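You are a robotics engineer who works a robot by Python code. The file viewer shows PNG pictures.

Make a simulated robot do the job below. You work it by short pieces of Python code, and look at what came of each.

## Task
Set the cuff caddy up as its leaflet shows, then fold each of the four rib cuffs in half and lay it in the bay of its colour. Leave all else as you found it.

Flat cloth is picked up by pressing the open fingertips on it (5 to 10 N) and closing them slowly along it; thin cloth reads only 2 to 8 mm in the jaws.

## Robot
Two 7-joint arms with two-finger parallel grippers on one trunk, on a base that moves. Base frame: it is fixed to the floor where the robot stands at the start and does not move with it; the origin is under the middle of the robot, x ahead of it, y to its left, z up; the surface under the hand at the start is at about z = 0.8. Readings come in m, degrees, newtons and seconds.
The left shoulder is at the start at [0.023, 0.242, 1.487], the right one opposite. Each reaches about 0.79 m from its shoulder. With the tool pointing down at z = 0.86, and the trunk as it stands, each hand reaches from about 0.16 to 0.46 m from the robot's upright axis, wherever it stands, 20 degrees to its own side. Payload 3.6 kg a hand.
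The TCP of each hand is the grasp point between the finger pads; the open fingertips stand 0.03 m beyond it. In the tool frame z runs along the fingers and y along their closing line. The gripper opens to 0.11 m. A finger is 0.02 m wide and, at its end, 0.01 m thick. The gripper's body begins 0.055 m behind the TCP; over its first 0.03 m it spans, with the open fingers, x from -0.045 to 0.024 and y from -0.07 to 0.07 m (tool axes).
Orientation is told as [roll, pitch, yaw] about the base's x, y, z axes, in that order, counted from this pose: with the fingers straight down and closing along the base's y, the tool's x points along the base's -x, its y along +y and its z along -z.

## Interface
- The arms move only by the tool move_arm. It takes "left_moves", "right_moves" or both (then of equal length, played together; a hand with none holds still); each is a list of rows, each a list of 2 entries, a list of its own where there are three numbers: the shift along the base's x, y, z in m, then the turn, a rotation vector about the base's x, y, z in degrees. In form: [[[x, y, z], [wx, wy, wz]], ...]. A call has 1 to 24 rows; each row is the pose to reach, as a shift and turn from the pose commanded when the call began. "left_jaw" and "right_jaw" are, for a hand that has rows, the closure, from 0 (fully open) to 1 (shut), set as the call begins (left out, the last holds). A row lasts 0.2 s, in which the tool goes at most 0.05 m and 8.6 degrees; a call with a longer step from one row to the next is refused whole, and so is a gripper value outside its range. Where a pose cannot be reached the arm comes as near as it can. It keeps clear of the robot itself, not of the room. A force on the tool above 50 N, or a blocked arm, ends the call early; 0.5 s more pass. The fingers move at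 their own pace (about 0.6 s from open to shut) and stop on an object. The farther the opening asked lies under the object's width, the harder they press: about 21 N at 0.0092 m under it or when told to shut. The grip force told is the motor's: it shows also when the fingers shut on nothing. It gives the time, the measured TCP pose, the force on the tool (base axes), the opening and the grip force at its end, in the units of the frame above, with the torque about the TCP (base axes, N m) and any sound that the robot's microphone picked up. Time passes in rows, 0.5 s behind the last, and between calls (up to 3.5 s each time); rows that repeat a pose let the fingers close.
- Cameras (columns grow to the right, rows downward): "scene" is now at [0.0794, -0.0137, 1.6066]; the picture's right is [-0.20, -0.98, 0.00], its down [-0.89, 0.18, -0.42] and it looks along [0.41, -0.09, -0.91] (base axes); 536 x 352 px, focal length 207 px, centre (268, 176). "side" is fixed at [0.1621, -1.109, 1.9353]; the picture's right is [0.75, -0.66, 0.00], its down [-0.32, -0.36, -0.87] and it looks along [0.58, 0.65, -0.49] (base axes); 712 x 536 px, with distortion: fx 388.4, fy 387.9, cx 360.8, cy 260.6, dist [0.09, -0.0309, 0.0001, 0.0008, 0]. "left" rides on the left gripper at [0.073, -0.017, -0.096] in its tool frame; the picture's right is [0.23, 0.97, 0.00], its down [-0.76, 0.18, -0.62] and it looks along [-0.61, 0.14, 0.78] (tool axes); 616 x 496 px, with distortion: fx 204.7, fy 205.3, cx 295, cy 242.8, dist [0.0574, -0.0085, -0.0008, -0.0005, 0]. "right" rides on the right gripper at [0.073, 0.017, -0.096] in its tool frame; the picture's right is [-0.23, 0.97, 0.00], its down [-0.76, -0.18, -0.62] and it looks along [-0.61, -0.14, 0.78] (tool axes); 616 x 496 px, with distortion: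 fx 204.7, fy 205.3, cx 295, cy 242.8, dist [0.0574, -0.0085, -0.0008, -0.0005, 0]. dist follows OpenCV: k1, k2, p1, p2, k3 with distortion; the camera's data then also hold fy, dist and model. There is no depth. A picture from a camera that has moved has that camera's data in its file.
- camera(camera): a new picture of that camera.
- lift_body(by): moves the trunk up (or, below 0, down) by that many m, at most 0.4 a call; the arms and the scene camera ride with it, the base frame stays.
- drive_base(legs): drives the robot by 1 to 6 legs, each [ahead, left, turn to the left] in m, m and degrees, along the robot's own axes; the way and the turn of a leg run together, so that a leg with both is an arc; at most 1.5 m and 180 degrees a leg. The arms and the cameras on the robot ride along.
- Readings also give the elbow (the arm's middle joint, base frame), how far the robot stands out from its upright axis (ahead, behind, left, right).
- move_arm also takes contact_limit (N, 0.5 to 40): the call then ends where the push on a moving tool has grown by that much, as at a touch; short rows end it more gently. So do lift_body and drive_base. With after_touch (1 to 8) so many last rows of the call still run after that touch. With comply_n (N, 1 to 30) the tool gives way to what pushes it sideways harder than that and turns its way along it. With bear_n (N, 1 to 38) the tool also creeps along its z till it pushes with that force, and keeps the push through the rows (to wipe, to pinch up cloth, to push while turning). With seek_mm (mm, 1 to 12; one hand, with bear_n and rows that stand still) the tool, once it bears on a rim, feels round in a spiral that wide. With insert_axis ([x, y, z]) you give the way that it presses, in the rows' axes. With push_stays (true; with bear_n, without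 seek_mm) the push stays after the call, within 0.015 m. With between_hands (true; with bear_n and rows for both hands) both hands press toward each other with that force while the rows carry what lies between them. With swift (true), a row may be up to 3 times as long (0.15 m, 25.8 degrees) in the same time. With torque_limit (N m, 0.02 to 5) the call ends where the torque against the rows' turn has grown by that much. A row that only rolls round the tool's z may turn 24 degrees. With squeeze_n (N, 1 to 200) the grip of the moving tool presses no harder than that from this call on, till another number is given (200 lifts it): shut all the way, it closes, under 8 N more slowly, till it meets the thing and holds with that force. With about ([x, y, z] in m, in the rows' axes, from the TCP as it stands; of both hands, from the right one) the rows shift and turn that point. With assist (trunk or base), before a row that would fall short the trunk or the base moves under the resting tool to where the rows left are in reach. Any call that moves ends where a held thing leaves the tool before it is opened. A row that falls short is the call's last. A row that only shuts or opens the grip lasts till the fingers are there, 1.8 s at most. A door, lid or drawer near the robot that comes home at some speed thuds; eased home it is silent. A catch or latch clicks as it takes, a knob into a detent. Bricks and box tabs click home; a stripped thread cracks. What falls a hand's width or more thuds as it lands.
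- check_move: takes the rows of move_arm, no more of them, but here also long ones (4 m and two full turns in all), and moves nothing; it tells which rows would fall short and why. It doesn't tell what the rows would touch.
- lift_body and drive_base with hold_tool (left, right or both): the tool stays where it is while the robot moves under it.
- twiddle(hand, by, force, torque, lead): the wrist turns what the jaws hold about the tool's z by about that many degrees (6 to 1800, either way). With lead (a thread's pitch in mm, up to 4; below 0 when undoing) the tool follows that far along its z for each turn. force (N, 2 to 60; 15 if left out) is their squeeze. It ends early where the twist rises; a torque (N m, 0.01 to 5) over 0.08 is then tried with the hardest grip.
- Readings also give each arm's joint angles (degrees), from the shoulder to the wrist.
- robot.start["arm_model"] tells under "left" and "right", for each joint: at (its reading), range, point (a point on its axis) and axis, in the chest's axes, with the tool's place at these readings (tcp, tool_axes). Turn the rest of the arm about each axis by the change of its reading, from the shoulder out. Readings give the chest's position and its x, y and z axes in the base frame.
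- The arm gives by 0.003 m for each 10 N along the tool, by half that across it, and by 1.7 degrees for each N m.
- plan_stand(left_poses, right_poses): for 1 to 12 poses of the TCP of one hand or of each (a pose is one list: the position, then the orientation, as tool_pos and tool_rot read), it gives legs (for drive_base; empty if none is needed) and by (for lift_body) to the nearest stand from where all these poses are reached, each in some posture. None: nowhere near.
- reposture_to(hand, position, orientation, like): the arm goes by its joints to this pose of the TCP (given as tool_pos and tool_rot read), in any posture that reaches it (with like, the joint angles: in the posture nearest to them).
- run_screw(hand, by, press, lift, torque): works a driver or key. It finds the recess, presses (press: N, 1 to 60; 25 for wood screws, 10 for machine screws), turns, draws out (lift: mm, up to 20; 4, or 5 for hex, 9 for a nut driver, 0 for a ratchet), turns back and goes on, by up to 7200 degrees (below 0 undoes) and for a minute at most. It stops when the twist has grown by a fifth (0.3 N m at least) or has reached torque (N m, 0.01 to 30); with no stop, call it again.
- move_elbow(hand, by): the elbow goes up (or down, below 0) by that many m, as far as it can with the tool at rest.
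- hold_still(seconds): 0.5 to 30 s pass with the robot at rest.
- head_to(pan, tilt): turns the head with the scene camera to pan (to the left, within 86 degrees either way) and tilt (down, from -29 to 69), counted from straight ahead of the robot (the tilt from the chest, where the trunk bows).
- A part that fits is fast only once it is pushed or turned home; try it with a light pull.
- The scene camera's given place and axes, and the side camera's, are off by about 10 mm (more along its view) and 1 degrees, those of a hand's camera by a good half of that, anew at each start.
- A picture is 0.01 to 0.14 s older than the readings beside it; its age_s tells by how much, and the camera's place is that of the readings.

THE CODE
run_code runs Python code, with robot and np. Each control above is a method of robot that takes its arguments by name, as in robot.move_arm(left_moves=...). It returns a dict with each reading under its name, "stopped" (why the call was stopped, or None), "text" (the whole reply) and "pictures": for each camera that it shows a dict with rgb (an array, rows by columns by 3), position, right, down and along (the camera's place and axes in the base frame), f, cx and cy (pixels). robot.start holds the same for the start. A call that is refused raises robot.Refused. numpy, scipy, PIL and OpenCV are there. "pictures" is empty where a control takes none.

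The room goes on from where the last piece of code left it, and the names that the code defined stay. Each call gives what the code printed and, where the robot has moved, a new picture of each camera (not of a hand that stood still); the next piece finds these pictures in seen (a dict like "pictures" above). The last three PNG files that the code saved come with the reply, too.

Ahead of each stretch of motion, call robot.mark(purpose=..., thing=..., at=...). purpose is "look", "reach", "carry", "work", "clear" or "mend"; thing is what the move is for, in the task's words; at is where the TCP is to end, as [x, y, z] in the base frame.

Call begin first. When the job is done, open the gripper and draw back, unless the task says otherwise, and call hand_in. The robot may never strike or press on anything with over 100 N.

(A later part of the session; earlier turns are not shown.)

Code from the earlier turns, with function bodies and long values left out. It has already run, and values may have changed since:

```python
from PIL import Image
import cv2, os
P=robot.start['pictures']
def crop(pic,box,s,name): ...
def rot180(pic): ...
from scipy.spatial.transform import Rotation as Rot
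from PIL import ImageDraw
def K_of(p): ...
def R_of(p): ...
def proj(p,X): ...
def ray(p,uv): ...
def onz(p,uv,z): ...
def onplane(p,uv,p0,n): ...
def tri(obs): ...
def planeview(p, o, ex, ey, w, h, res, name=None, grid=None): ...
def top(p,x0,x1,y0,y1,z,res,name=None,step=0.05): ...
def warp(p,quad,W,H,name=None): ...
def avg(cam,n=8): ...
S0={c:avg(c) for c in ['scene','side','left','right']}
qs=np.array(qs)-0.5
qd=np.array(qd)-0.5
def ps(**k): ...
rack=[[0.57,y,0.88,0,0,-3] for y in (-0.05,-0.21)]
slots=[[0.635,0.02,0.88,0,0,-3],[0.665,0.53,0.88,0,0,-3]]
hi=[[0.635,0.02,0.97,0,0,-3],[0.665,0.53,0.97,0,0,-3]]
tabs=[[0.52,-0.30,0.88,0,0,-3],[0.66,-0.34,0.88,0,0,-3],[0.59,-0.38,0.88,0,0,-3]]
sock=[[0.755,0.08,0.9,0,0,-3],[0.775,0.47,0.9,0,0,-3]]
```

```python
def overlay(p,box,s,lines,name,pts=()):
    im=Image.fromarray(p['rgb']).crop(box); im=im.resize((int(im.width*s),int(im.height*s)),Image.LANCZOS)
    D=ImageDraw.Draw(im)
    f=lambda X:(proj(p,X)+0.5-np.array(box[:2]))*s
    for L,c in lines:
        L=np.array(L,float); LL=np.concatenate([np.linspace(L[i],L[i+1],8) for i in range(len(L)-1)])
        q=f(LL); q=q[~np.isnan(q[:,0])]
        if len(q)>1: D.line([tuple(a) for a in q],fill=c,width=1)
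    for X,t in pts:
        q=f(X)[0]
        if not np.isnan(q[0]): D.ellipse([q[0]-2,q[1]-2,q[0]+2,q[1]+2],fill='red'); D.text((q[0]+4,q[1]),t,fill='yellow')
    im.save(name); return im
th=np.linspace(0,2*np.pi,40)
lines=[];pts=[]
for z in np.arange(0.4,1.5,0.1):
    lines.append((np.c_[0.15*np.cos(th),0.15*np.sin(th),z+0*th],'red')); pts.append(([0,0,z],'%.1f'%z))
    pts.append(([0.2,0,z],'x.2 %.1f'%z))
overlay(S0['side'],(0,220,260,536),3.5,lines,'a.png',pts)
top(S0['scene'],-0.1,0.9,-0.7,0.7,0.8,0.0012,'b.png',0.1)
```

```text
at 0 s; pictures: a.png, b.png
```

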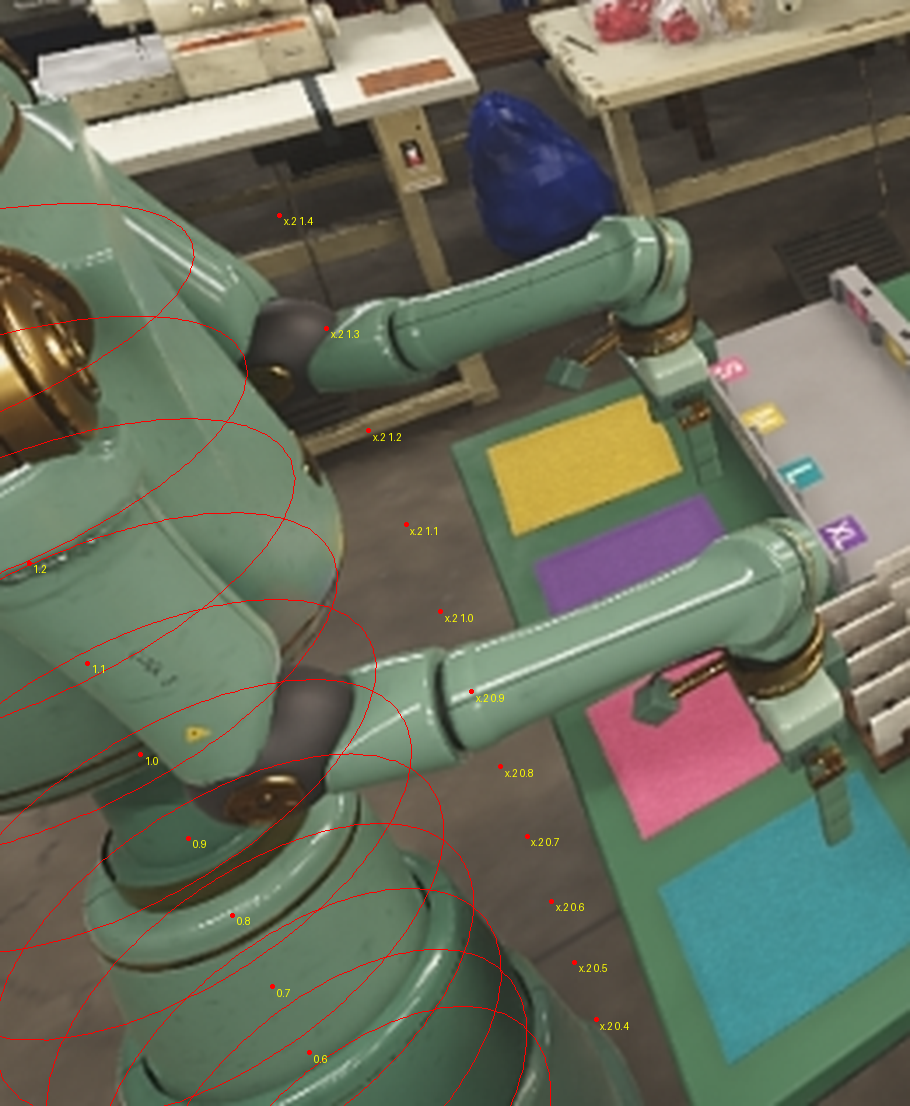

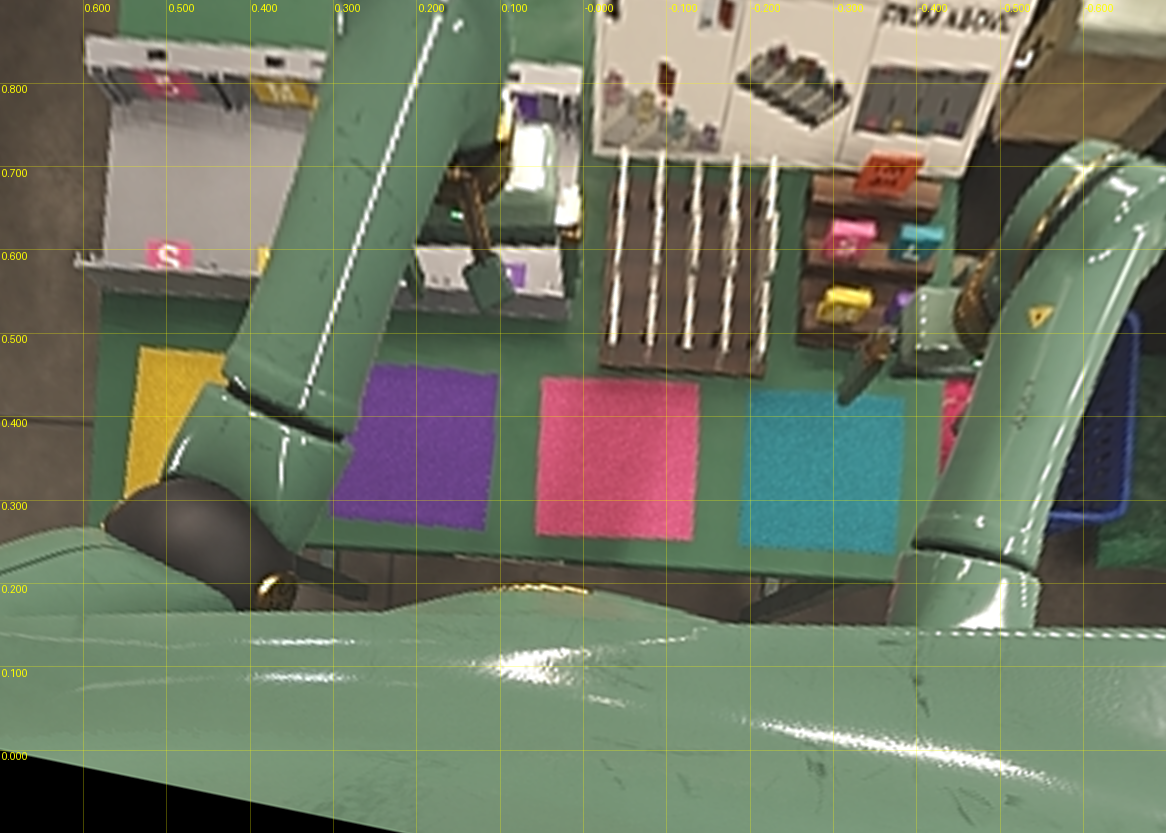

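```python
p0=np.array(robot.start['left_tool_pos'])
for x in (0.55,0.6,0.65,0.7,0.75,0.8):
    r=robot.check_move(left_moves=[[list(np.array([x,0.24,0.9])-p0),[0,0,0]]])
    print(x,r['text'])
print(r.keys())
```

```text
0.55 left hand would fall short: row 1 (row 1: the arm is stretched; short by 0.079 m and 0.0 degrees; the last pose is in reach with the trunk moved by -0.2 m; with assist the robot looks for a place from which the rows are in reach)
0.6 left hand would fall short: row 1 (row 1: the arm is stretched; short by 0.128 m and 0.0 degrees; the last pose is in reach with the trunk moved by -0.25 m; with assist the robot looks for a place from which the rows are in reach)
0.65 left hand would fall short: row 1 (row 1: the arm is stretched; short by 0.175 m and 0.0 degrees; the last pose is in reach with the trunk moved by -0.4 m; with assist the robot looks for a place from which the rows are in reach)
0.7 left hand would fall short: row 1 (row 1: the arm is stretched; short by 0.218 m and 0.0 degrees; the last pose is in reach with the trunk moved by -0.5 m; with assist the robot looks for a place from which the rows are in reach)
0.75 left hand would fall short: row 1 (row 1: the arm is stretched; short by 0.265 m and 0.0 degrees; the last pose is in reach with the trunk moved by -0.55 m; with assist the robot looks for a place from which the rows are in reach)
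0.8 left hand would fall short: row 1 (row 1: the arm is stretched; short by 0.311 m and 0.0 degrees; no clear posture reaches the last pose from here; it does with the base 0.2 m ahead and 0.0 to the left and the trunk moved by -0.3; with assist the robot looks for a place from which the rows are in reach)
dict_keys(['stopped', 'text', 'left hand would fall short', 'pictures'])
at 0 s; pictures: scene, side
```

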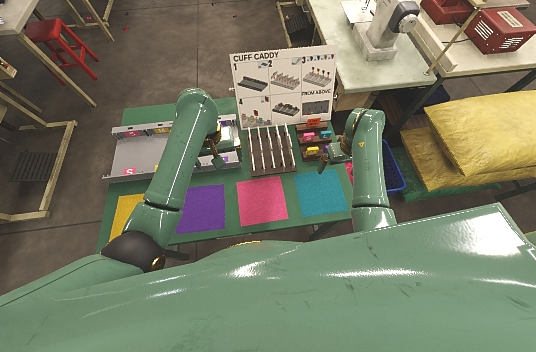

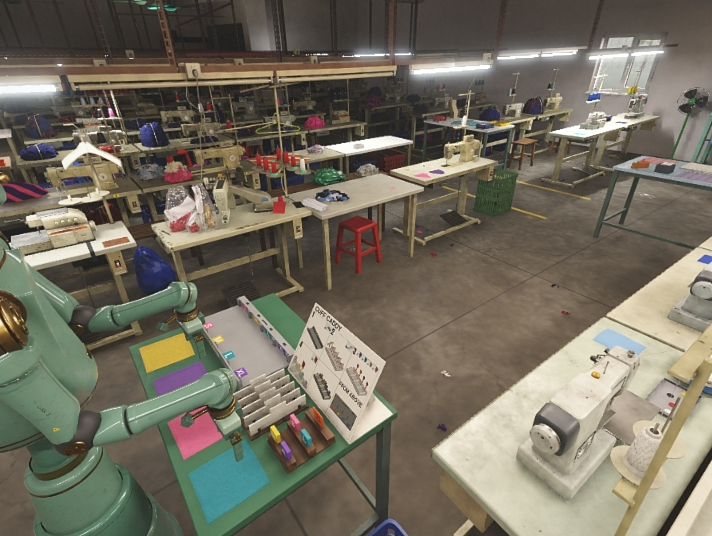

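```python
def zoom(p,box,s,name,step=10,marks=(),gain=1.0):
    a=p['rgb']
    if gain!=1.0: a=(255*np.clip(a/255.,0,1)**(1/gain)).astype(np.uint8)
    im=Image.fromarray(a).crop(box); im=im.resize((int(im.width*s),int(im.height*s)),Image.BICUBIC)
    D=ImageDraw.Draw(im,'RGBA')
    if step:
        for u in range(int(np.ceil(box[0]/step)*step),box[2],step):
            c=(u+0.5-box[0])*s; D.line([(c,0),(c,8)],fill=(255,255,0,255)); D.text((c+2,8),str(u),fill=(255,255,0,255))
            for v in range(int(np.ceil(box[1]/step)*step),box[3],step):
                r=(v+0.5-box[1])*s; D.ellipse([c-1,r-1,c+1,r+1],fill=(255,0,0,160))
        for v in range(int(np.ceil(box[1]/step)*step),box[3],step):
            r=(v+0.5-box[1])*s; D.line([(0,r),(8,r)],fill=(255,255,0,255)); D.text((10,r-5),str(v),fill=(255,255,0,255))
    for uv in marks:
        c,r=(np.array(uv)+0.5-np.array(box[:2]))*s
        if not np.isnan(c): D.line([(c-5,r),(c+5,r)],fill=(0,255,255,255)); D.line([(c,r-5),(c,r+5)],fill=(0,255,255,255))
    im.save(name); return im
zoom(S0['left'],(85,105,285,295),6,'a.png')
zoom(S0['right'],(420,160,616,330),6,'b.png')
zoom(S0['side'],(195,285,345,445),7,'c.png')
```

```text
at 0 s; pictures: a.png, b.png, c.png
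```

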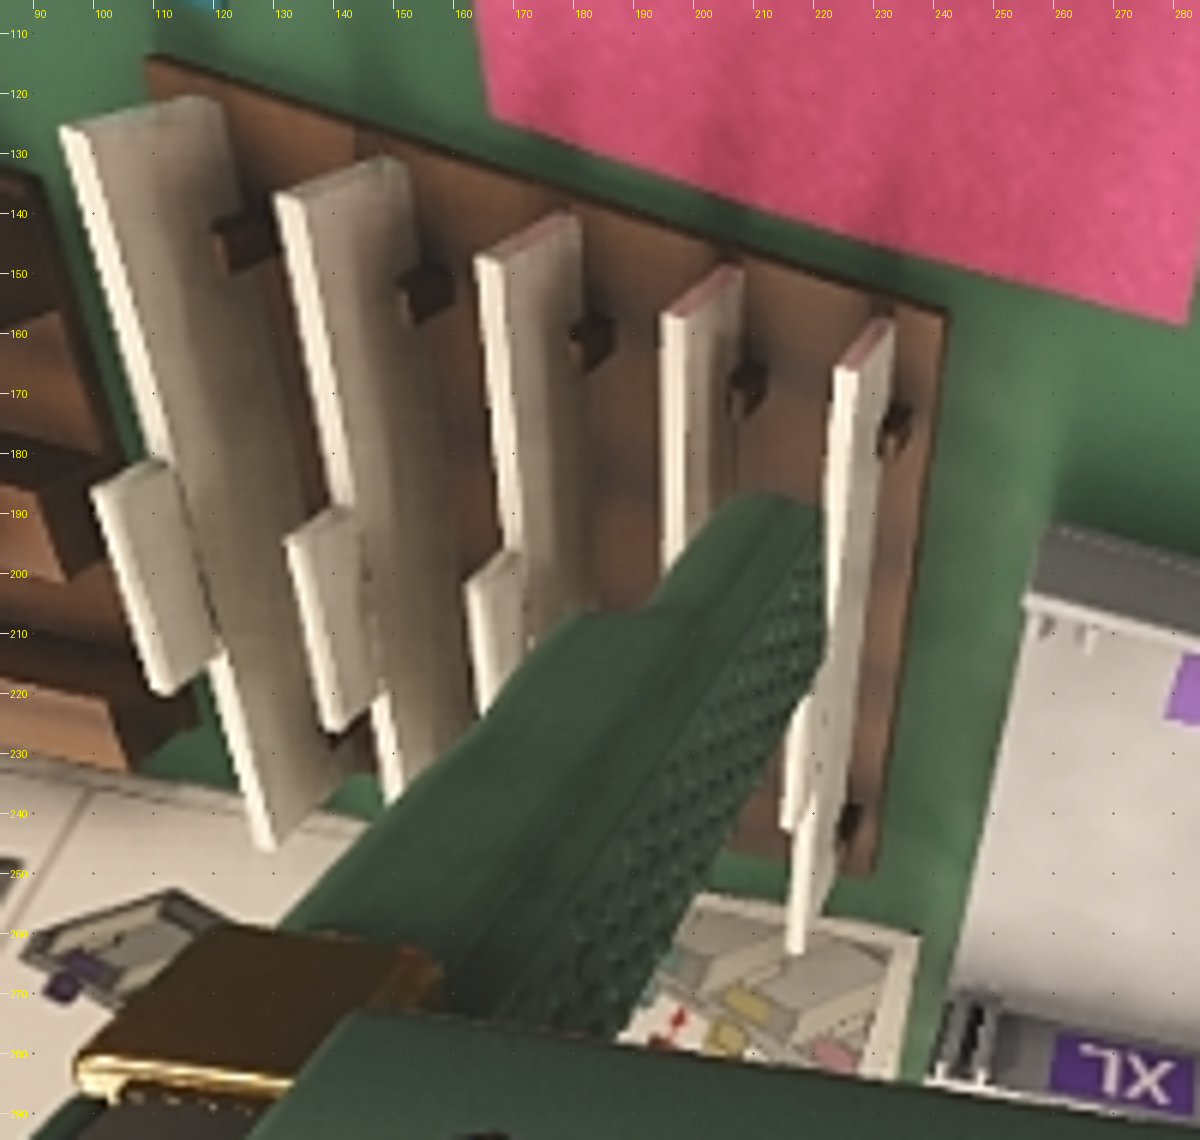

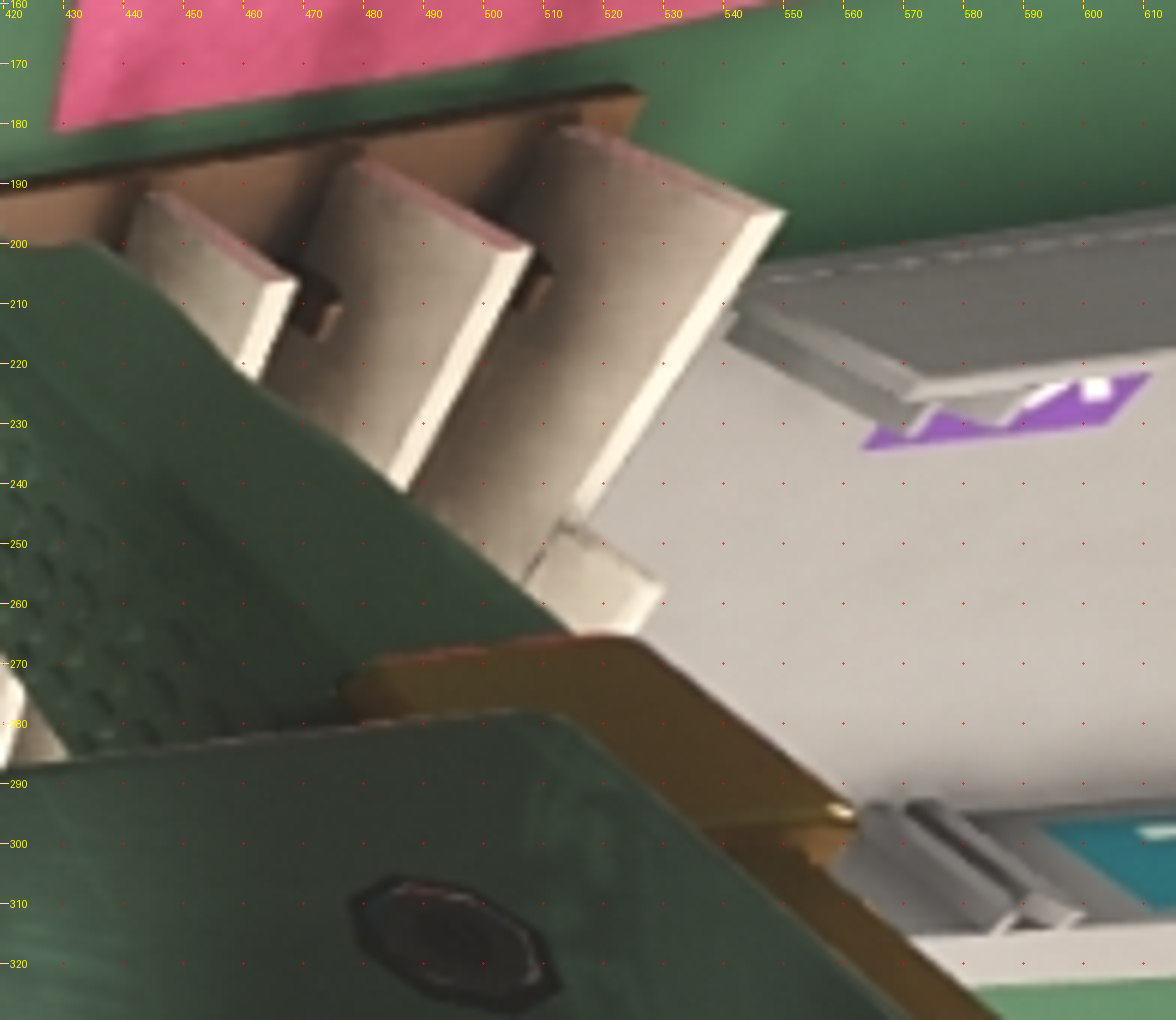

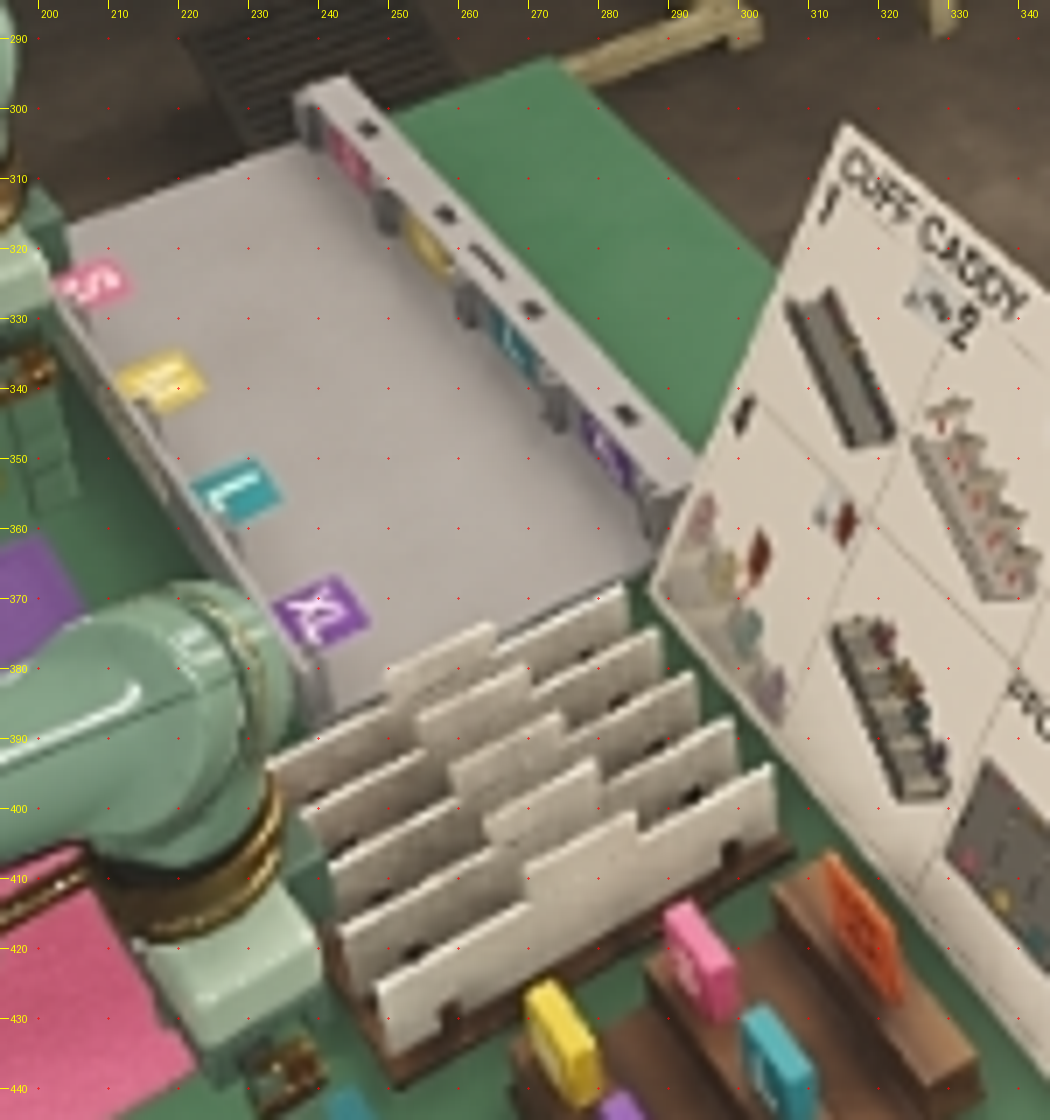

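```python
def zp(box,s,c,r): return np.array([box[0]+c/s-0.5,box[1]+r/s-0.5])
L=lambda c,r:(S0['left'],zp((85,105),6,c,r)); Rr=lambda c,r:(S0['right'],zp((420,160),6,c,r)); Sd=lambda c,r:(S0['side'],zp((195,285),7,c,r))
for n,o in dict(d1near=[L(846,370),Rr(768,214)],d2near=[L(675,316),Rr(515,251)],d3near=[L(490,261),Rr(280,284)],
  pink=[L(490,117),Rr(55,131)],rackc=[L(947,318),Rr(642,97)],d1bot=[L(882,320),Rr(568,128)],wallc=[L(1027,595),Rr(912,380)]).items():
    print(n,*tri(o))
for n,uv in dict(d1far=(796,953),d5far=(265,849),d5near=(72,129)).items(): print(n,onz(S0['left'],L(*uv)[1],0.855))
for n,uv in dict(d5tabn=(100,488),d5tabf=(162,695),d4tabn=(296,541),d4tabf=(335,731),d1tabf=(790,829)).items(): print(n,[onz(S0['left'],L(*uv)[1],z) for z in (0.87,0.875)])

AM=robot.start['arm_model']
def fk(hand,q):
    m=AM[hand]; T=np.eye(4); pts=[]
    for a,p,q0,qi in zip(m['axis'],m['point'],m['at'],q):
        pts.append(T[:3,:3]@np.array(p)+T[:3,3])
        R=Rot.from_rotvec(np.array(a)/np.linalg.norm(a)*np.radians(qi-q0)).as_matrix(); A=np.eye(4); A[:3,:3]=R; A[:3,3]=np.array(p)-R@np.array(p); T=T@A
    return T[:3,:3]@np.array(m['tcp'])+T[:3,3], T[:3,:3]@np.array(m['tool_axes']).T, np.array(pts)
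R0=np.diag([-1.,1,-1])
def Rtool(rpy): return Rot.from_euler('xyz',rpy,degrees=True).as_matrix()@R0
def rpy_of(R): return Rot.from_matrix(R@R0).as_euler('xyz',degrees=True)
best=max(np.linalg.norm(fk('left',[21,-9,-25,e,51,-133,77])[2][5]-fk('left',[21,-9,-25,e,51,-133,77])[2][1]) for e in (2,10,20))
print([ (e,round(np.linalg.norm(fk('left',[21,-9,-25,e,51,-133,77])[2][5]-np.array(AM['left']['point'][1])),4)) for e in (2,10,20,30,40,60,144)])
```

```text
d1near [ 0.4571 -0.0459  0.8586] [array([ 1.1, -2.8]), array([-1.3,  3.9])]
d2near [ 0.4553 -0.0855  0.8573] [array([ 1. , -2.6]), array([-0.9,  3.4])]
d3near [ 0.4536 -0.1255  0.8565] [array([ 1. , -2.9]), array([-0.7,  3.4])]
pink [ 0.4371 -0.146   0.8049] [array([ 0.8, -3.3]), array([-0.7,  3.6])]
rackc [ 0.4554 -0.0316  0.8108] [array([ 0.9, -2.5]), array([-1.2,  3.3])]
d1bot [ 0.4576 -0.0475  0.8154] [array([ 1.1, -3.1]), array([-1.3,  4.1])]
wallc [0.5091 0.0031 0.855 ] [array([ 1. , -2.2]), array([-0.9,  3.3])]
d1far [[ 0.6719 -0.0602  0.855 ]]
d5far [[ 0.6632 -0.2224  0.855 ]]
d5near [[ 0.4532 -0.2091  0.855 ]]
d5tabn [array([[ 0.5321, -0.2188,  0.87  ]]), array([[ 0.5288, -0.2146,  0.875 ]])]
d5tabf [array([[ 0.5943, -0.2229,  0.87  ]]), array([[ 0.5899, -0.2186,  0.875 ]])]
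d4tabn [array([[ 0.5355, -0.1775,  0.87  ]]), array([[ 0.5322, -0.174 ,  0.875 ]])]
d4tabf [array([[ 0.596 , -0.1811,  0.87  ]]), array([[ 0.5916, -0.1775,  0.875 ]])]
d1tabf [array([[ 0.6022, -0.0579,  0.87  ]]), array([[ 0.5977, -0.0564,  0.875 ]])]
[(2, np.float64(0.601)), (10, np.float64(0.6028)), (20, np.float64(0.6011)), (30, np.float64(0.5947)), (40, np.float64(0.5838)), (60, np.float64(0.5489)), (144, np.float64(0.2419))]
at 0 s; pictures: none, as the robot has not moved
```

```python
LOG=[]   # all pictures with readings
ST={}
def keep(r):
    ST.update({k:v for k,v in r.items() if k not in('pictures','text')}); return r
keep(robot.start)
def snap(cam,tag=None,n=4):
    q=avg(cam,n); q['cam']=cam; q['tag']=tag
    if cam in('left','right'):
        q['tp']=np.array(ST[cam+'_tool_pos']); q['tr']=np.array(ST[cam+'_tool_rot']); q['w']=ST[cam+'_gripper_width']; q['q']=ST[cam+'_joint angles']
    LOG.append(q); V[tag]=q; return q
V={}
for c in S0:
    S0[c]['cam']=c; V[c+'0']=S0[c]
    if c in('left','right'): S0[c]['tp']=np.array(ST[c+'_tool_pos']); S0[c]['tr']=np.array(ST[c+'_tool_rot']); S0[c]['w']=0.11
robot.mark(purpose='reach',thing='dividers of the cuff caddy',at=[0.41,0.05,1.07])
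r=keep(robot.lift_body(by=-0.3,hold_tool='both')); print(r['text'])
```

```text
t: 0.5
left_tool_pos: [0.4097, 0.0483, 1.0694]
left_tool_rot: [-0.3, -0.1, 0.3]
left_force: [0.1, 0.2, 0.0]
left_wrist_torque: [-0.02, 0.02, 0.0]
left_gripper_width: 0.11
left_gripper_force: 0.1
left_joint angles: [21.2, -9.0, -25.7, 83.2, 51.1, -133.7, 77.3]
left_elbow: [0.1559, 0.18, 1.21]
left hand out of reach, approached as far as the arm can: row 1
right_tool_pos: [0.3517, -0.3156, 0.9909]
right_tool_rot: [-0.3, 0.4, -0.1]
right_force: [0.0, 0.0, 0.1]
right_wrist_torque: [0.0, 0.0, 0.0]
right_gripper_width: 0.11
right_gripper_force: 0.0
right_joint angles: [4.7, -2.6, 15.9, 93.0, 135.3, 119.4, 123.4]
right_elbow: [0.0739, -0.236, 1.1769]
trunk travel left (down, up): [-0.599, 0.164]
robot x, y, heading: [0.0001, 0.0031, -0.2]
stands out: [0.46, 0.28, 0.3, 0.38]
chest position: [0.003, -0.0001, 1.4864]
chest axes: [[1.0, 0.0, -0.0074], [0.0, 1.0, 0.0001], [0.0074, -0.0001, 1.0]]
head pan, tilt: [-11.7, 65.0]
at 1 s; pictures: scene, side
```

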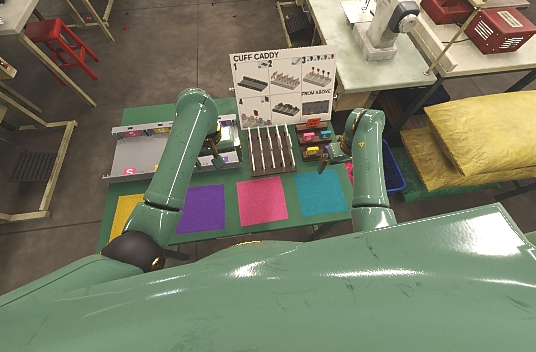

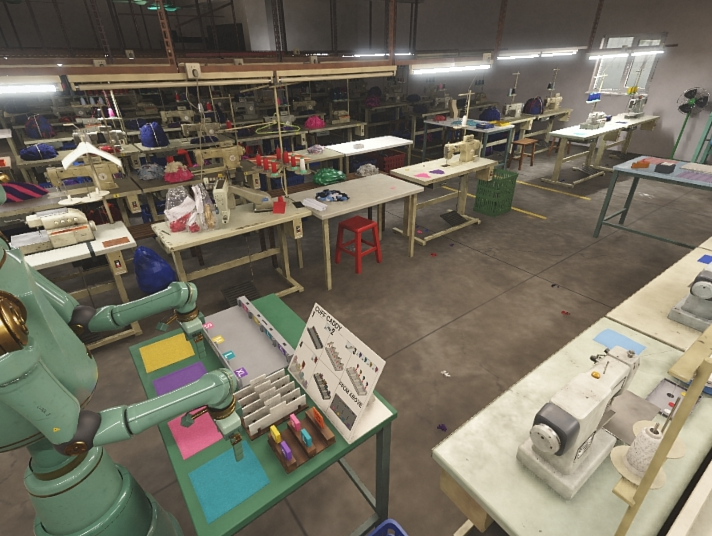

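```python
for hand in ('left','right'):
    for dz in (0.02,0.05,0.1,0.15,0.2,0.25,0.3):
        r=robot.check_move(**{hand+'_moves':[[[0,0,dz],[0,0,0]]]}); print(hand,dz,r['text'])
```

```text
left 0.02 every row is in reach
left 0.05 every row is in reach
left 0.1 every row is in reach
left 0.15 every row is in reach
left 0.2 every row is in reach
left 0.25 every row is in reach
left 0.3 every row is in reach
right 0.02 every row is in reach
right 0.05 every row is in reach
right 0.1 every row is in reach
right 0.15 every row is in reach
right 0.2 every row is in reach
right 0.25 right hand would fall short: row 1 (row 1: joint 5, 6 at its end (1 is at the shoulder); short by 0.02 m and 0.0 degrees; another posture of the arm reaches the last pose; with assist the robot looks for a place from which the rows are in reach)
right 0.3 right hand would fall short: row 1 (row 1: joint 5, 6 at its end (1 is at the shoulder); short by 0.07 m and 0.0 degrees; another posture of the arm reaches the last pose; with assist the robot looks for a place from which the rows are in reach)
at 1 s; pictures: scene, side
```

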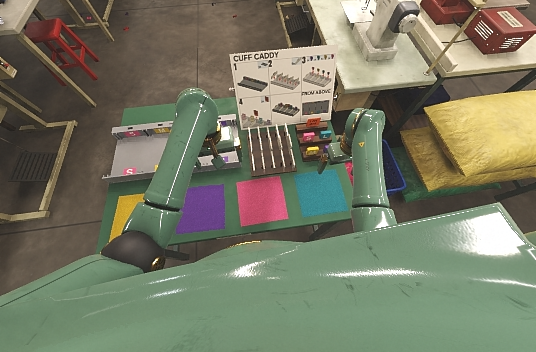

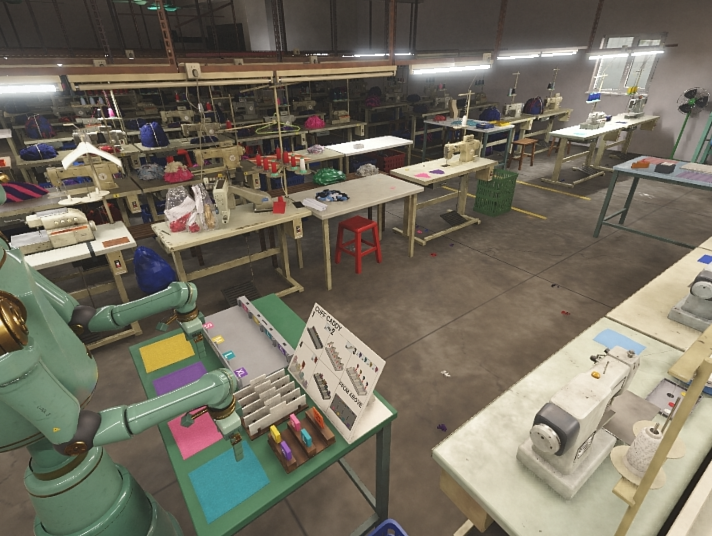

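```python
def cur(h): return np.array(ST[h+'_tool_pos'],float), Rot.from_euler('xyz',ST[h+'_tool_rot'],degrees=True)
def mkrot(r): return r if isinstance(r,Rot) else Rot.from_euler('xyz',r,degrees=True)
def dense(h,wps,blend=0.04):
    p0,r0=cur(h); ps_=[p0]; rs=[r0]
    for w in wps:
        ps_.append(np.array(w[0],float)); rs.append(mkrot(w[1]) if len(w)>1 and w[1] is not None else rs[-1])
    Z=[np.r_[p-p0,(r*r0.inv()).as_rotvec(degrees=True)] for p,r in zip(ps_,rs)]
    pts=[Z[0]]
    for i in range(1,len(Z)):
        if i<len(Z)-1 and blend>0:
            la=max(np.linalg.norm((Z[i]-Z[i-1])[:3]),1e-6); lb=max(np.linalg.norm((Z[i+1]-Z[i])[:3]),1e-6)
            a=Z[i]+(Z[i-1]-Z[i])*min(0.5,blend/la); b=Z[i]+(Z[i+1]-Z[i])*min(0.5,blend/lb)
            pts+=list(np.linspace(pts[-1],a,20)[1:])
            pts+=[(1-t)**2*a+2*t*(1-t)*Z[i]+t*t*b for t in np.linspace(0,1,20)[1:]]
        else: pts+=list(np.linspace(pts[-1],Z[i],20)[1:])
    return np.array(pts)
def rows_for(h,wps,v=0.04,w=7.0,blend=0.04,n=None,ease=True):
    pts=dense(h,wps,blend); d=np.diff(pts,axis=0)
    c=np.r_[0,np.cumsum(np.maximum(np.linalg.norm(d[:,:3],axis=1)/v,np.linalg.norm(d[:,3:],axis=1)/w)+1e-9)]
    if n is None: n=int(np.ceil(c[-1]))+(1 if ease and c[-1]>1.5 else 0)
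    n=max(n,1); st=np.ones(n)
    if ease and n>=3: st[0]=0.55; st[-1]=0.45
    s=np.cumsum(st)/st.sum()*c[-1]
    out=np.array([np.interp(s,c,pts[:,k]) for k in range(6)]).T
    return [[[round(float(a),5) for a in o[:3]],[round(float(a),3) for a in o[3:]]] for o in out]
def brief(r,hs=('left',)):
    for h in hs: print(h,'pos',r[h+'_tool_pos'],'rot',r[h+'_tool_rot'],'F',r[h+'_force'],'T',r[h+'_wrist_torque'],'w',r[h+'_gripper_width'],'gf',r[h+'_gripper_force'],'q',r[h+'_joint angles'],'elb',r[h+'_elbow'])
    known=('t:','left_','right_','trunk travel','robot x','stands out','chest','head pan')
    extra=[l for l in r['text'].split('\n') if not l.startswith(known) or 'mean' in l]
    print('t',r['t'],'stopped',r['stopped'],'chest',r['chest position'],extra)
def go(h,wps,jaw=None,v=0.04,w=7.0,blend=0.04,n=None,ease=True,check=True,**kw):
    rows=rows_for(h,wps,v,w,blend,n,ease)
    assert len(rows)<=24,len(rows)
    if check:
        t=robot.check_move(**{h+'_moves':rows})['text']
        if 'every row is in reach' not in t: raise Exception(t)
    a={h+'_moves':rows}
    if jaw is not None: a[h+'_jaw']=jaw
    r=keep(robot.move_arm(**a,**kw)); brief(r,(h,)); return r
def both_rows(lw,rw,v=0.04,w=7.0,blend=0.04,n=None):
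    n=n or max(len(rows_for('left',lw,v,w,blend)),len(rows_for('right',rw,v,w,blend)))
    return dict(left_moves=rows_for('left',lw,v,w,blend,n),right_moves=rows_for('right',rw,v,w,blend,n))
def jaw_for(width): return float(1-width/0.11)
a=both_rows([([0.39,0.225,1.31],[0,0,32])],[([0.33,-0.33,1.21],[0,0,0])])
print(len(a['left_moves']),robot.check_move(**a)['text'])
for yaw in (-30,0,30):
  print(yaw,robot.check_move(right_moves=rows_for('right',[([0.33,-0.33,1.24],[0,0,yaw])]))['text'])
print(robot.check_move(right_moves=rows_for('right',[([0.36,-0.33,1.24],[0,-15,0])]))['text'])
```

```text
9 every row is in reach
-30 right hand would fall short: row 7, 8 (row 7: joint 5, 6, 7 at its end (1 is at the shoulder); short by 0.006 m and 1.0 degrees; another posture of the arm reaches the last pose; with assist the robot looks for a place from which the rows are in reach)
0 right hand would fall short: row 7, 8 (row 7: joint 5, 6 at its end (1 is at the shoulder); short by 0.006 m and 0.0 degrees; another posture of the arm reaches the last pose; with assist the robot looks for a place from which the rows are in reach)
30 right hand would fall short: row 7, 8 (row 7: joint 5, 6 at its end (1 is at the shoulder); short by 0.006 m and 1.0 degrees; another posture of the arm reaches the last pose; with assist the robot looks for a place from which the rows are in reach)
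every row is in reach
at 1 s; pictures: scene, side
```

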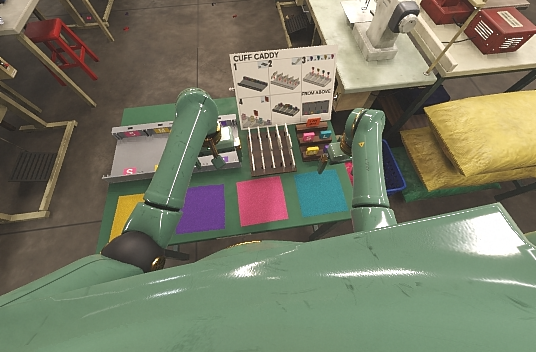

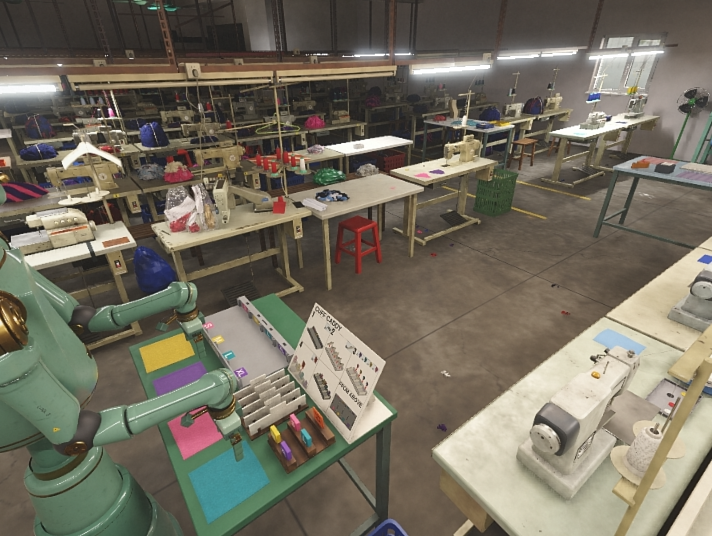

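```python
a=both_rows([([0.39,0.225,1.31],[0,0,32])],[([0.35,-0.33,1.235],[0,-15,0])])
print(robot.check_move(**a)['text'])
robot.mark(purpose='reach',thing='dividers of the cuff caddy',at=[0.39,0.225,1.01])
r=keep(robot.move_arm(**a)); brief(r,('left','right'))
snap('left','l1'); snap('right','r1'); snap('scene','s1')
r=keep(robot.lift_body(by=-0.3)); print(r['text'])
snap('left','l2'); snap('right','r2'); snap('scene','s2'); snap('side','d2')
```

```text
every row is in reach
left pos [0.3904, 0.2253, 1.3104] rot [-0.1, 0.3, 31.8] F [-0.3, -0.4, -0.4] T [0.05, -0.04, -0.01] w 0.11 gf 0.0 q [80.4, 51.3, -74.8, 115.9, 130.5, -123.1, 138.1] elb [0.237, 0.468, 1.4551]
right pos [0.3507, -0.3294, 1.2344] rot [-0.2, -14.8, 0.2] F [0.0, -0.3, -0.1] T [0.04, -0.01, 0.01] w 0.11 gf 0.1 q [10.1, 36.4, 0.7, 131.6, 147.5, 164.2, 131.3] elb [0.0931, -0.4269, 1.2431]
t 3.9 stopped None chest [0.0031, -0.0002, 1.4856] ["left joints allow a turn about the tool's z of: [340.0, -40.0]", "right joints allow a turn about the tool's z of: [40.0, -320.0]"]
t: 8.2
left_tool_pos: [0.3901, 0.2253, 1.0111]
left_tool_rot: [0.1, 0.1, 32.2]
left_force: [0.3, -0.1, 0.4]
left_wrist_torque: [0.02, 0.04, 0.0]
left_gripper_width: 0.11
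left_gripper_force: 0.1
left_joint angles: [106.2, 56.8, -95.2, 127.6, 128.4, -107.4, 136.9]
left_elbow: [0.267, 0.487, 1.2069]
right_tool_pos: [0.3503, -0.3298, 0.935]
right_tool_rot: [-0.1, -14.8, 0.1]
right_force: [0.1, 0.2, 0.5]
right_wrist_torque: [-0.03, 0.04, -0.01]
right_gripper_width: 0.11
right_gripper_force: 0.0
right_joint angles: [8.0, 39.3, 7.1, 141.6, 152.0, 164.0, 135.3]
right_elbow: [0.1001, -0.4418, 0.9441]
trunk travel left (down, up): [-0.299, 0.464]
robot x, y, heading: [0.0001, 0.0031, -0.2]
stands out: [0.44, 0.28, 0.55, 0.52]
chest position: [0.0536, -0.0, 1.1867]
chest axes: [[0.989, 0.0, -0.148], [0.0, 1.0, 0.0], [0.148, 0.0, 0.989]]
head pan, tilt: [-11.7, 65.0]
at 8 s; pictures: scene, right, left, side
```

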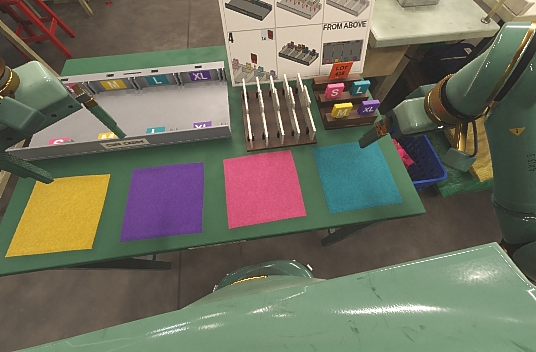

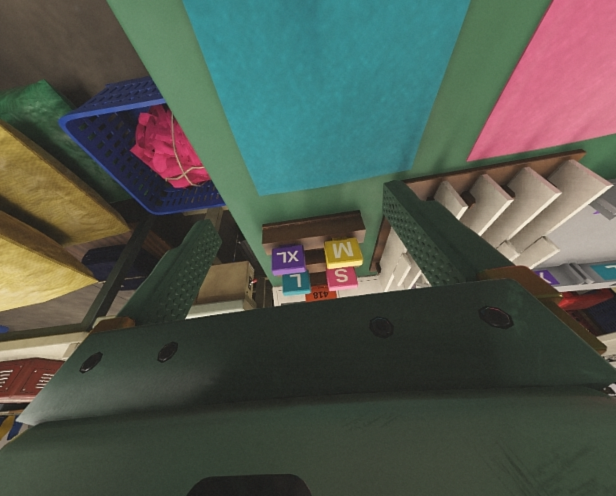

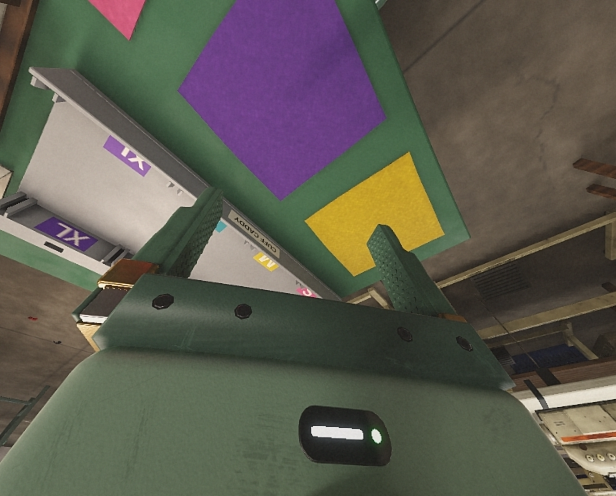

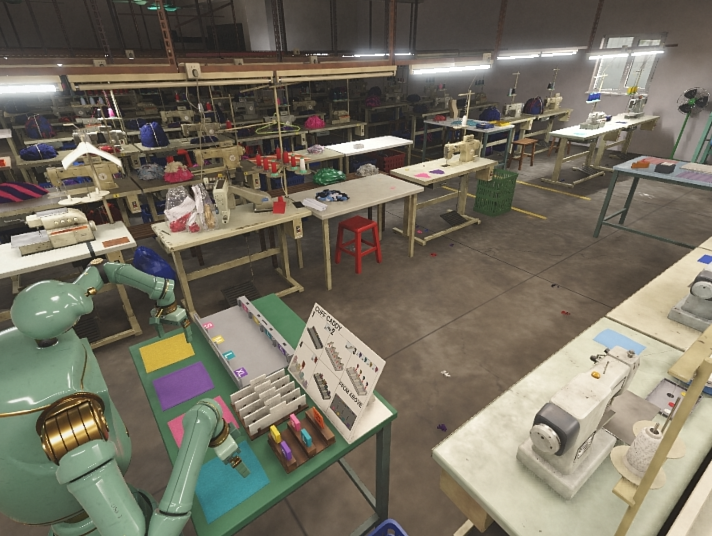

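```python
lines=[];pts=[]
for z in (0.7,0.8,0.9):
    lines.append((np.c_[0.15*np.cos(th),0.15*np.sin(th),z+0*th],'red'))
    lines.append((np.c_[0.2*np.cos(th),0.2*np.sin(th),z+0*th],'blue'))
overlay(V['d2'],(0,240,300,536),3.5,lines,'a.png',pts)
top(V['s2'],0.0,0.95,-0.55,0.65,0.8,0.001,'b.png',0.05)
print(V['s2']['position'])
warp(V['s1'],[(230,53),(337,44),(331,120),(241,130)],1300,1000)
crop(V['s2'],(215,0,395,160),7,'c.png')
```

```text
[ 0.1446 -0.0136  1.3041]
at 8 s; pictures: a.png, b.png, c.png
```

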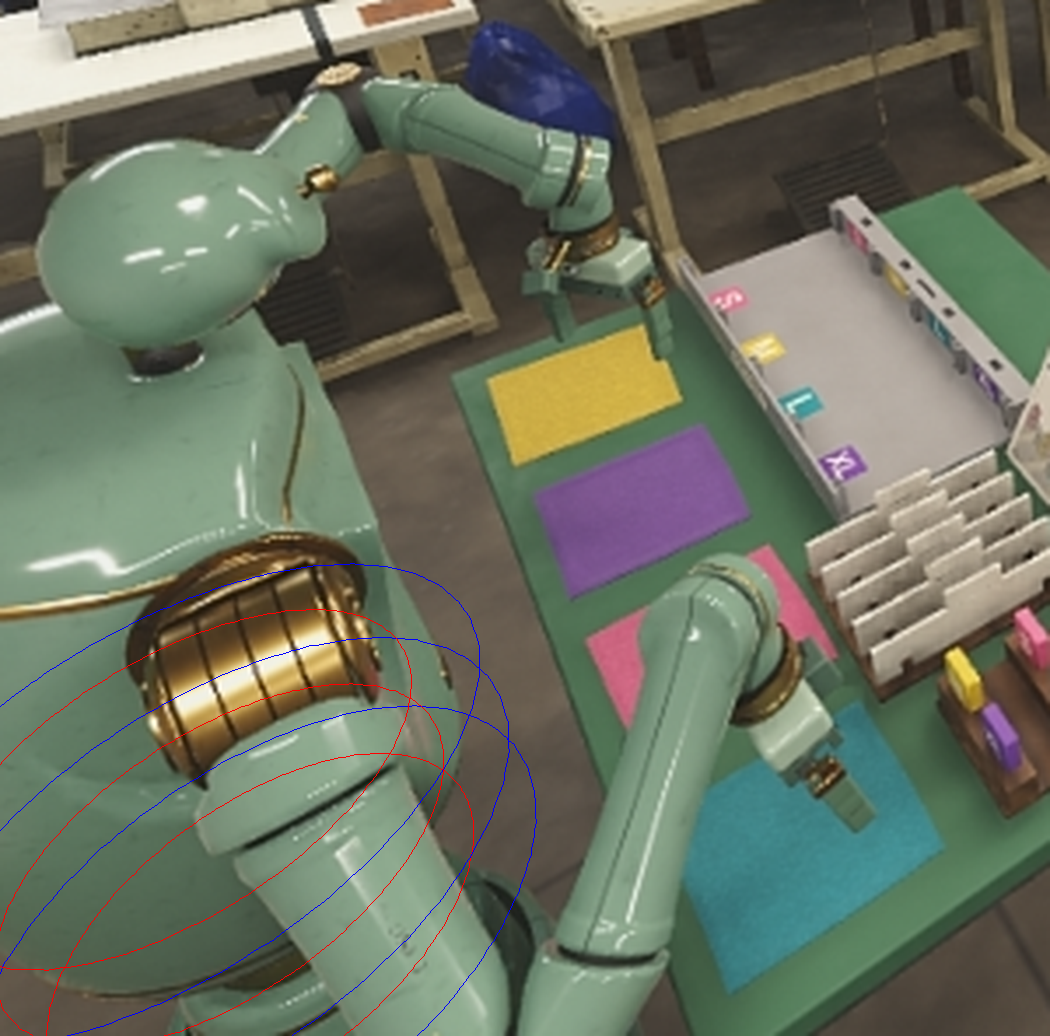

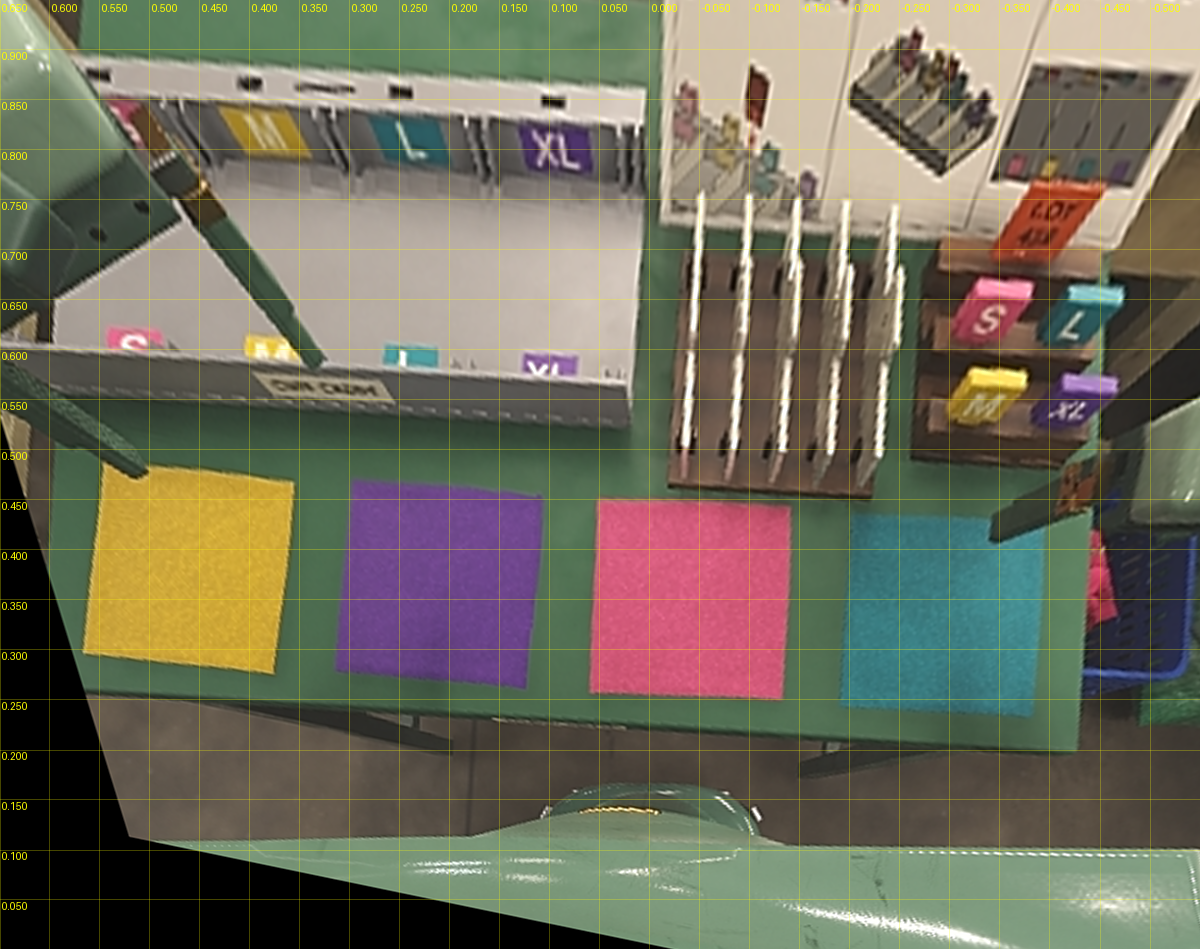

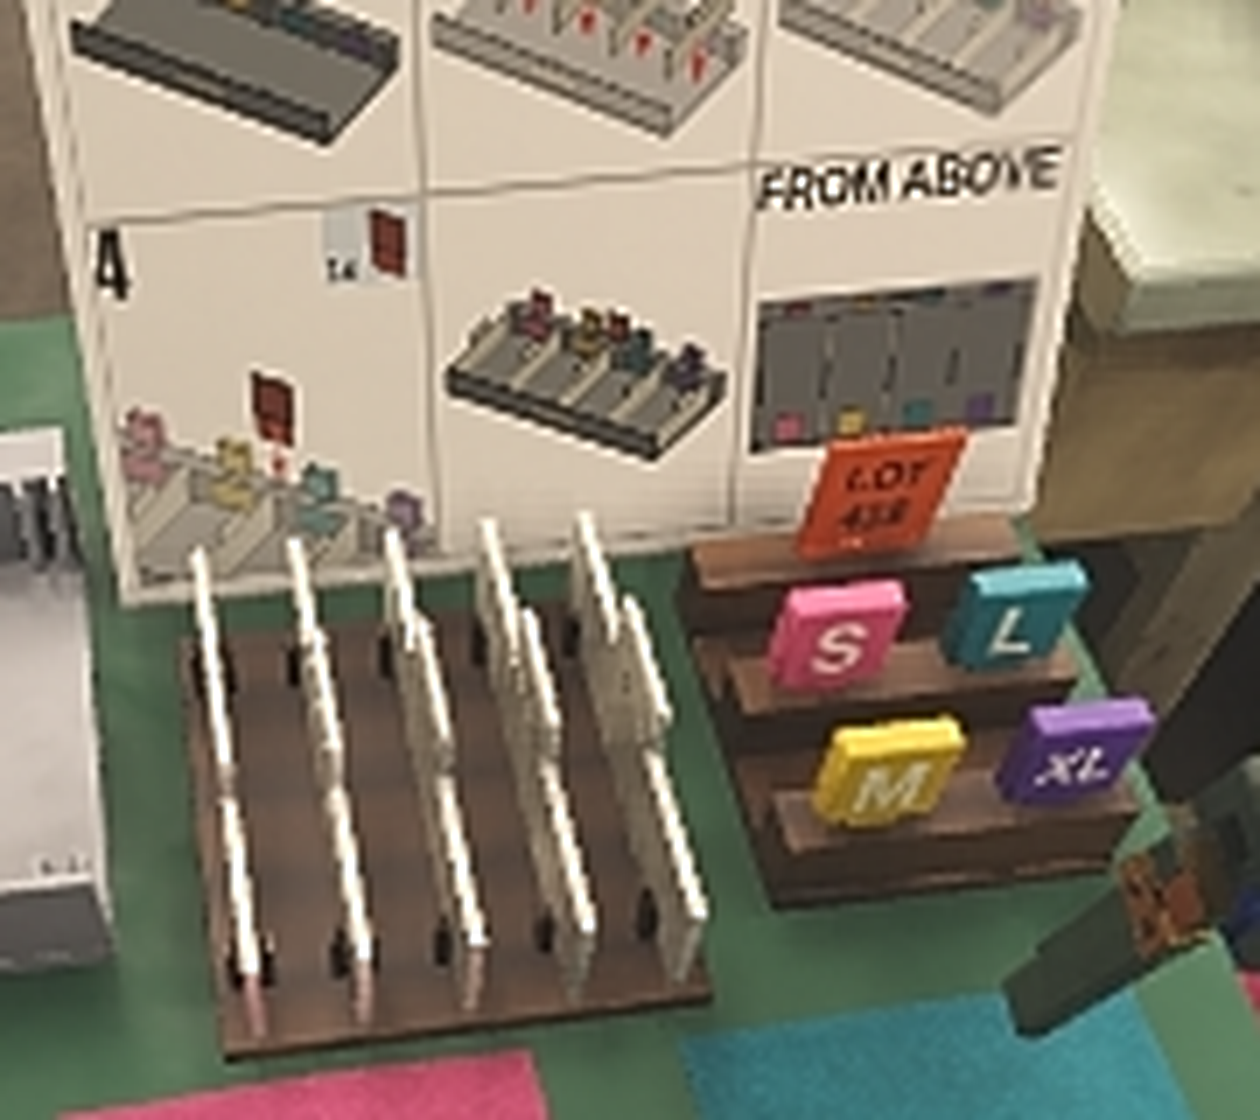

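```python
robot.mark(purpose='reach',thing='dividers of the cuff caddy',at=[0.495,0.0,1.01])
r=keep(robot.drive_base(legs=[[0.043,0.012,-30]])); print(r['text'])
r=keep(robot.head_to(pan=38,tilt=47)); 
snap('left','l3'); snap('scene','s3'); snap('side','d3')
```

```text
t: 10.0
left_tool_pos: [0.4939, -0.0019, 1.0106]
left_tool_rot: [0.2, 0.1, 1.9]
left_force: [-0.1, -0.4, 0.6]
left_wrist_torque: [0.04, 0.0, -0.01]
left_gripper_width: 0.11
left_gripper_force: 0.0
left_joint angles: [106.1, 56.7, -95.2, 127.5, 128.4, -107.4, 136.9]
left_elbow: [0.5189, 0.2862, 1.2069]
right_tool_pos: [0.18, -0.4612, 0.9344]
right_tool_rot: [0.0, -14.8, -30.1]
right_force: [0.3, -0.1, -0.2]
right_wrist_torque: [0.0, 0.04, 0.0]
right_gripper_width: 0.11
right_gripper_force: 0.0
right_joint angles: [8.0, 39.1, 7.1, 141.6, 151.9, 163.9, 135.2]
right_elbow: [-0.0932, -0.4309, 0.9441]
trunk travel left (down, up): [-0.3, 0.463]
robot x, y, heading: [0.0407, 0.0, -30.3]
stands out: [0.45, 0.32, 0.55, 0.52]
chest position: [0.0897, -0.0271, 1.1864]
chest axes: [[0.8545, -0.4978, -0.1483], [0.5035, 0.864, 0.0005], [0.1279, -0.0751, 0.9889]]
head pan, tilt: [-11.7, 65.0]
at 12 s; pictures: scene, right, left, side
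```

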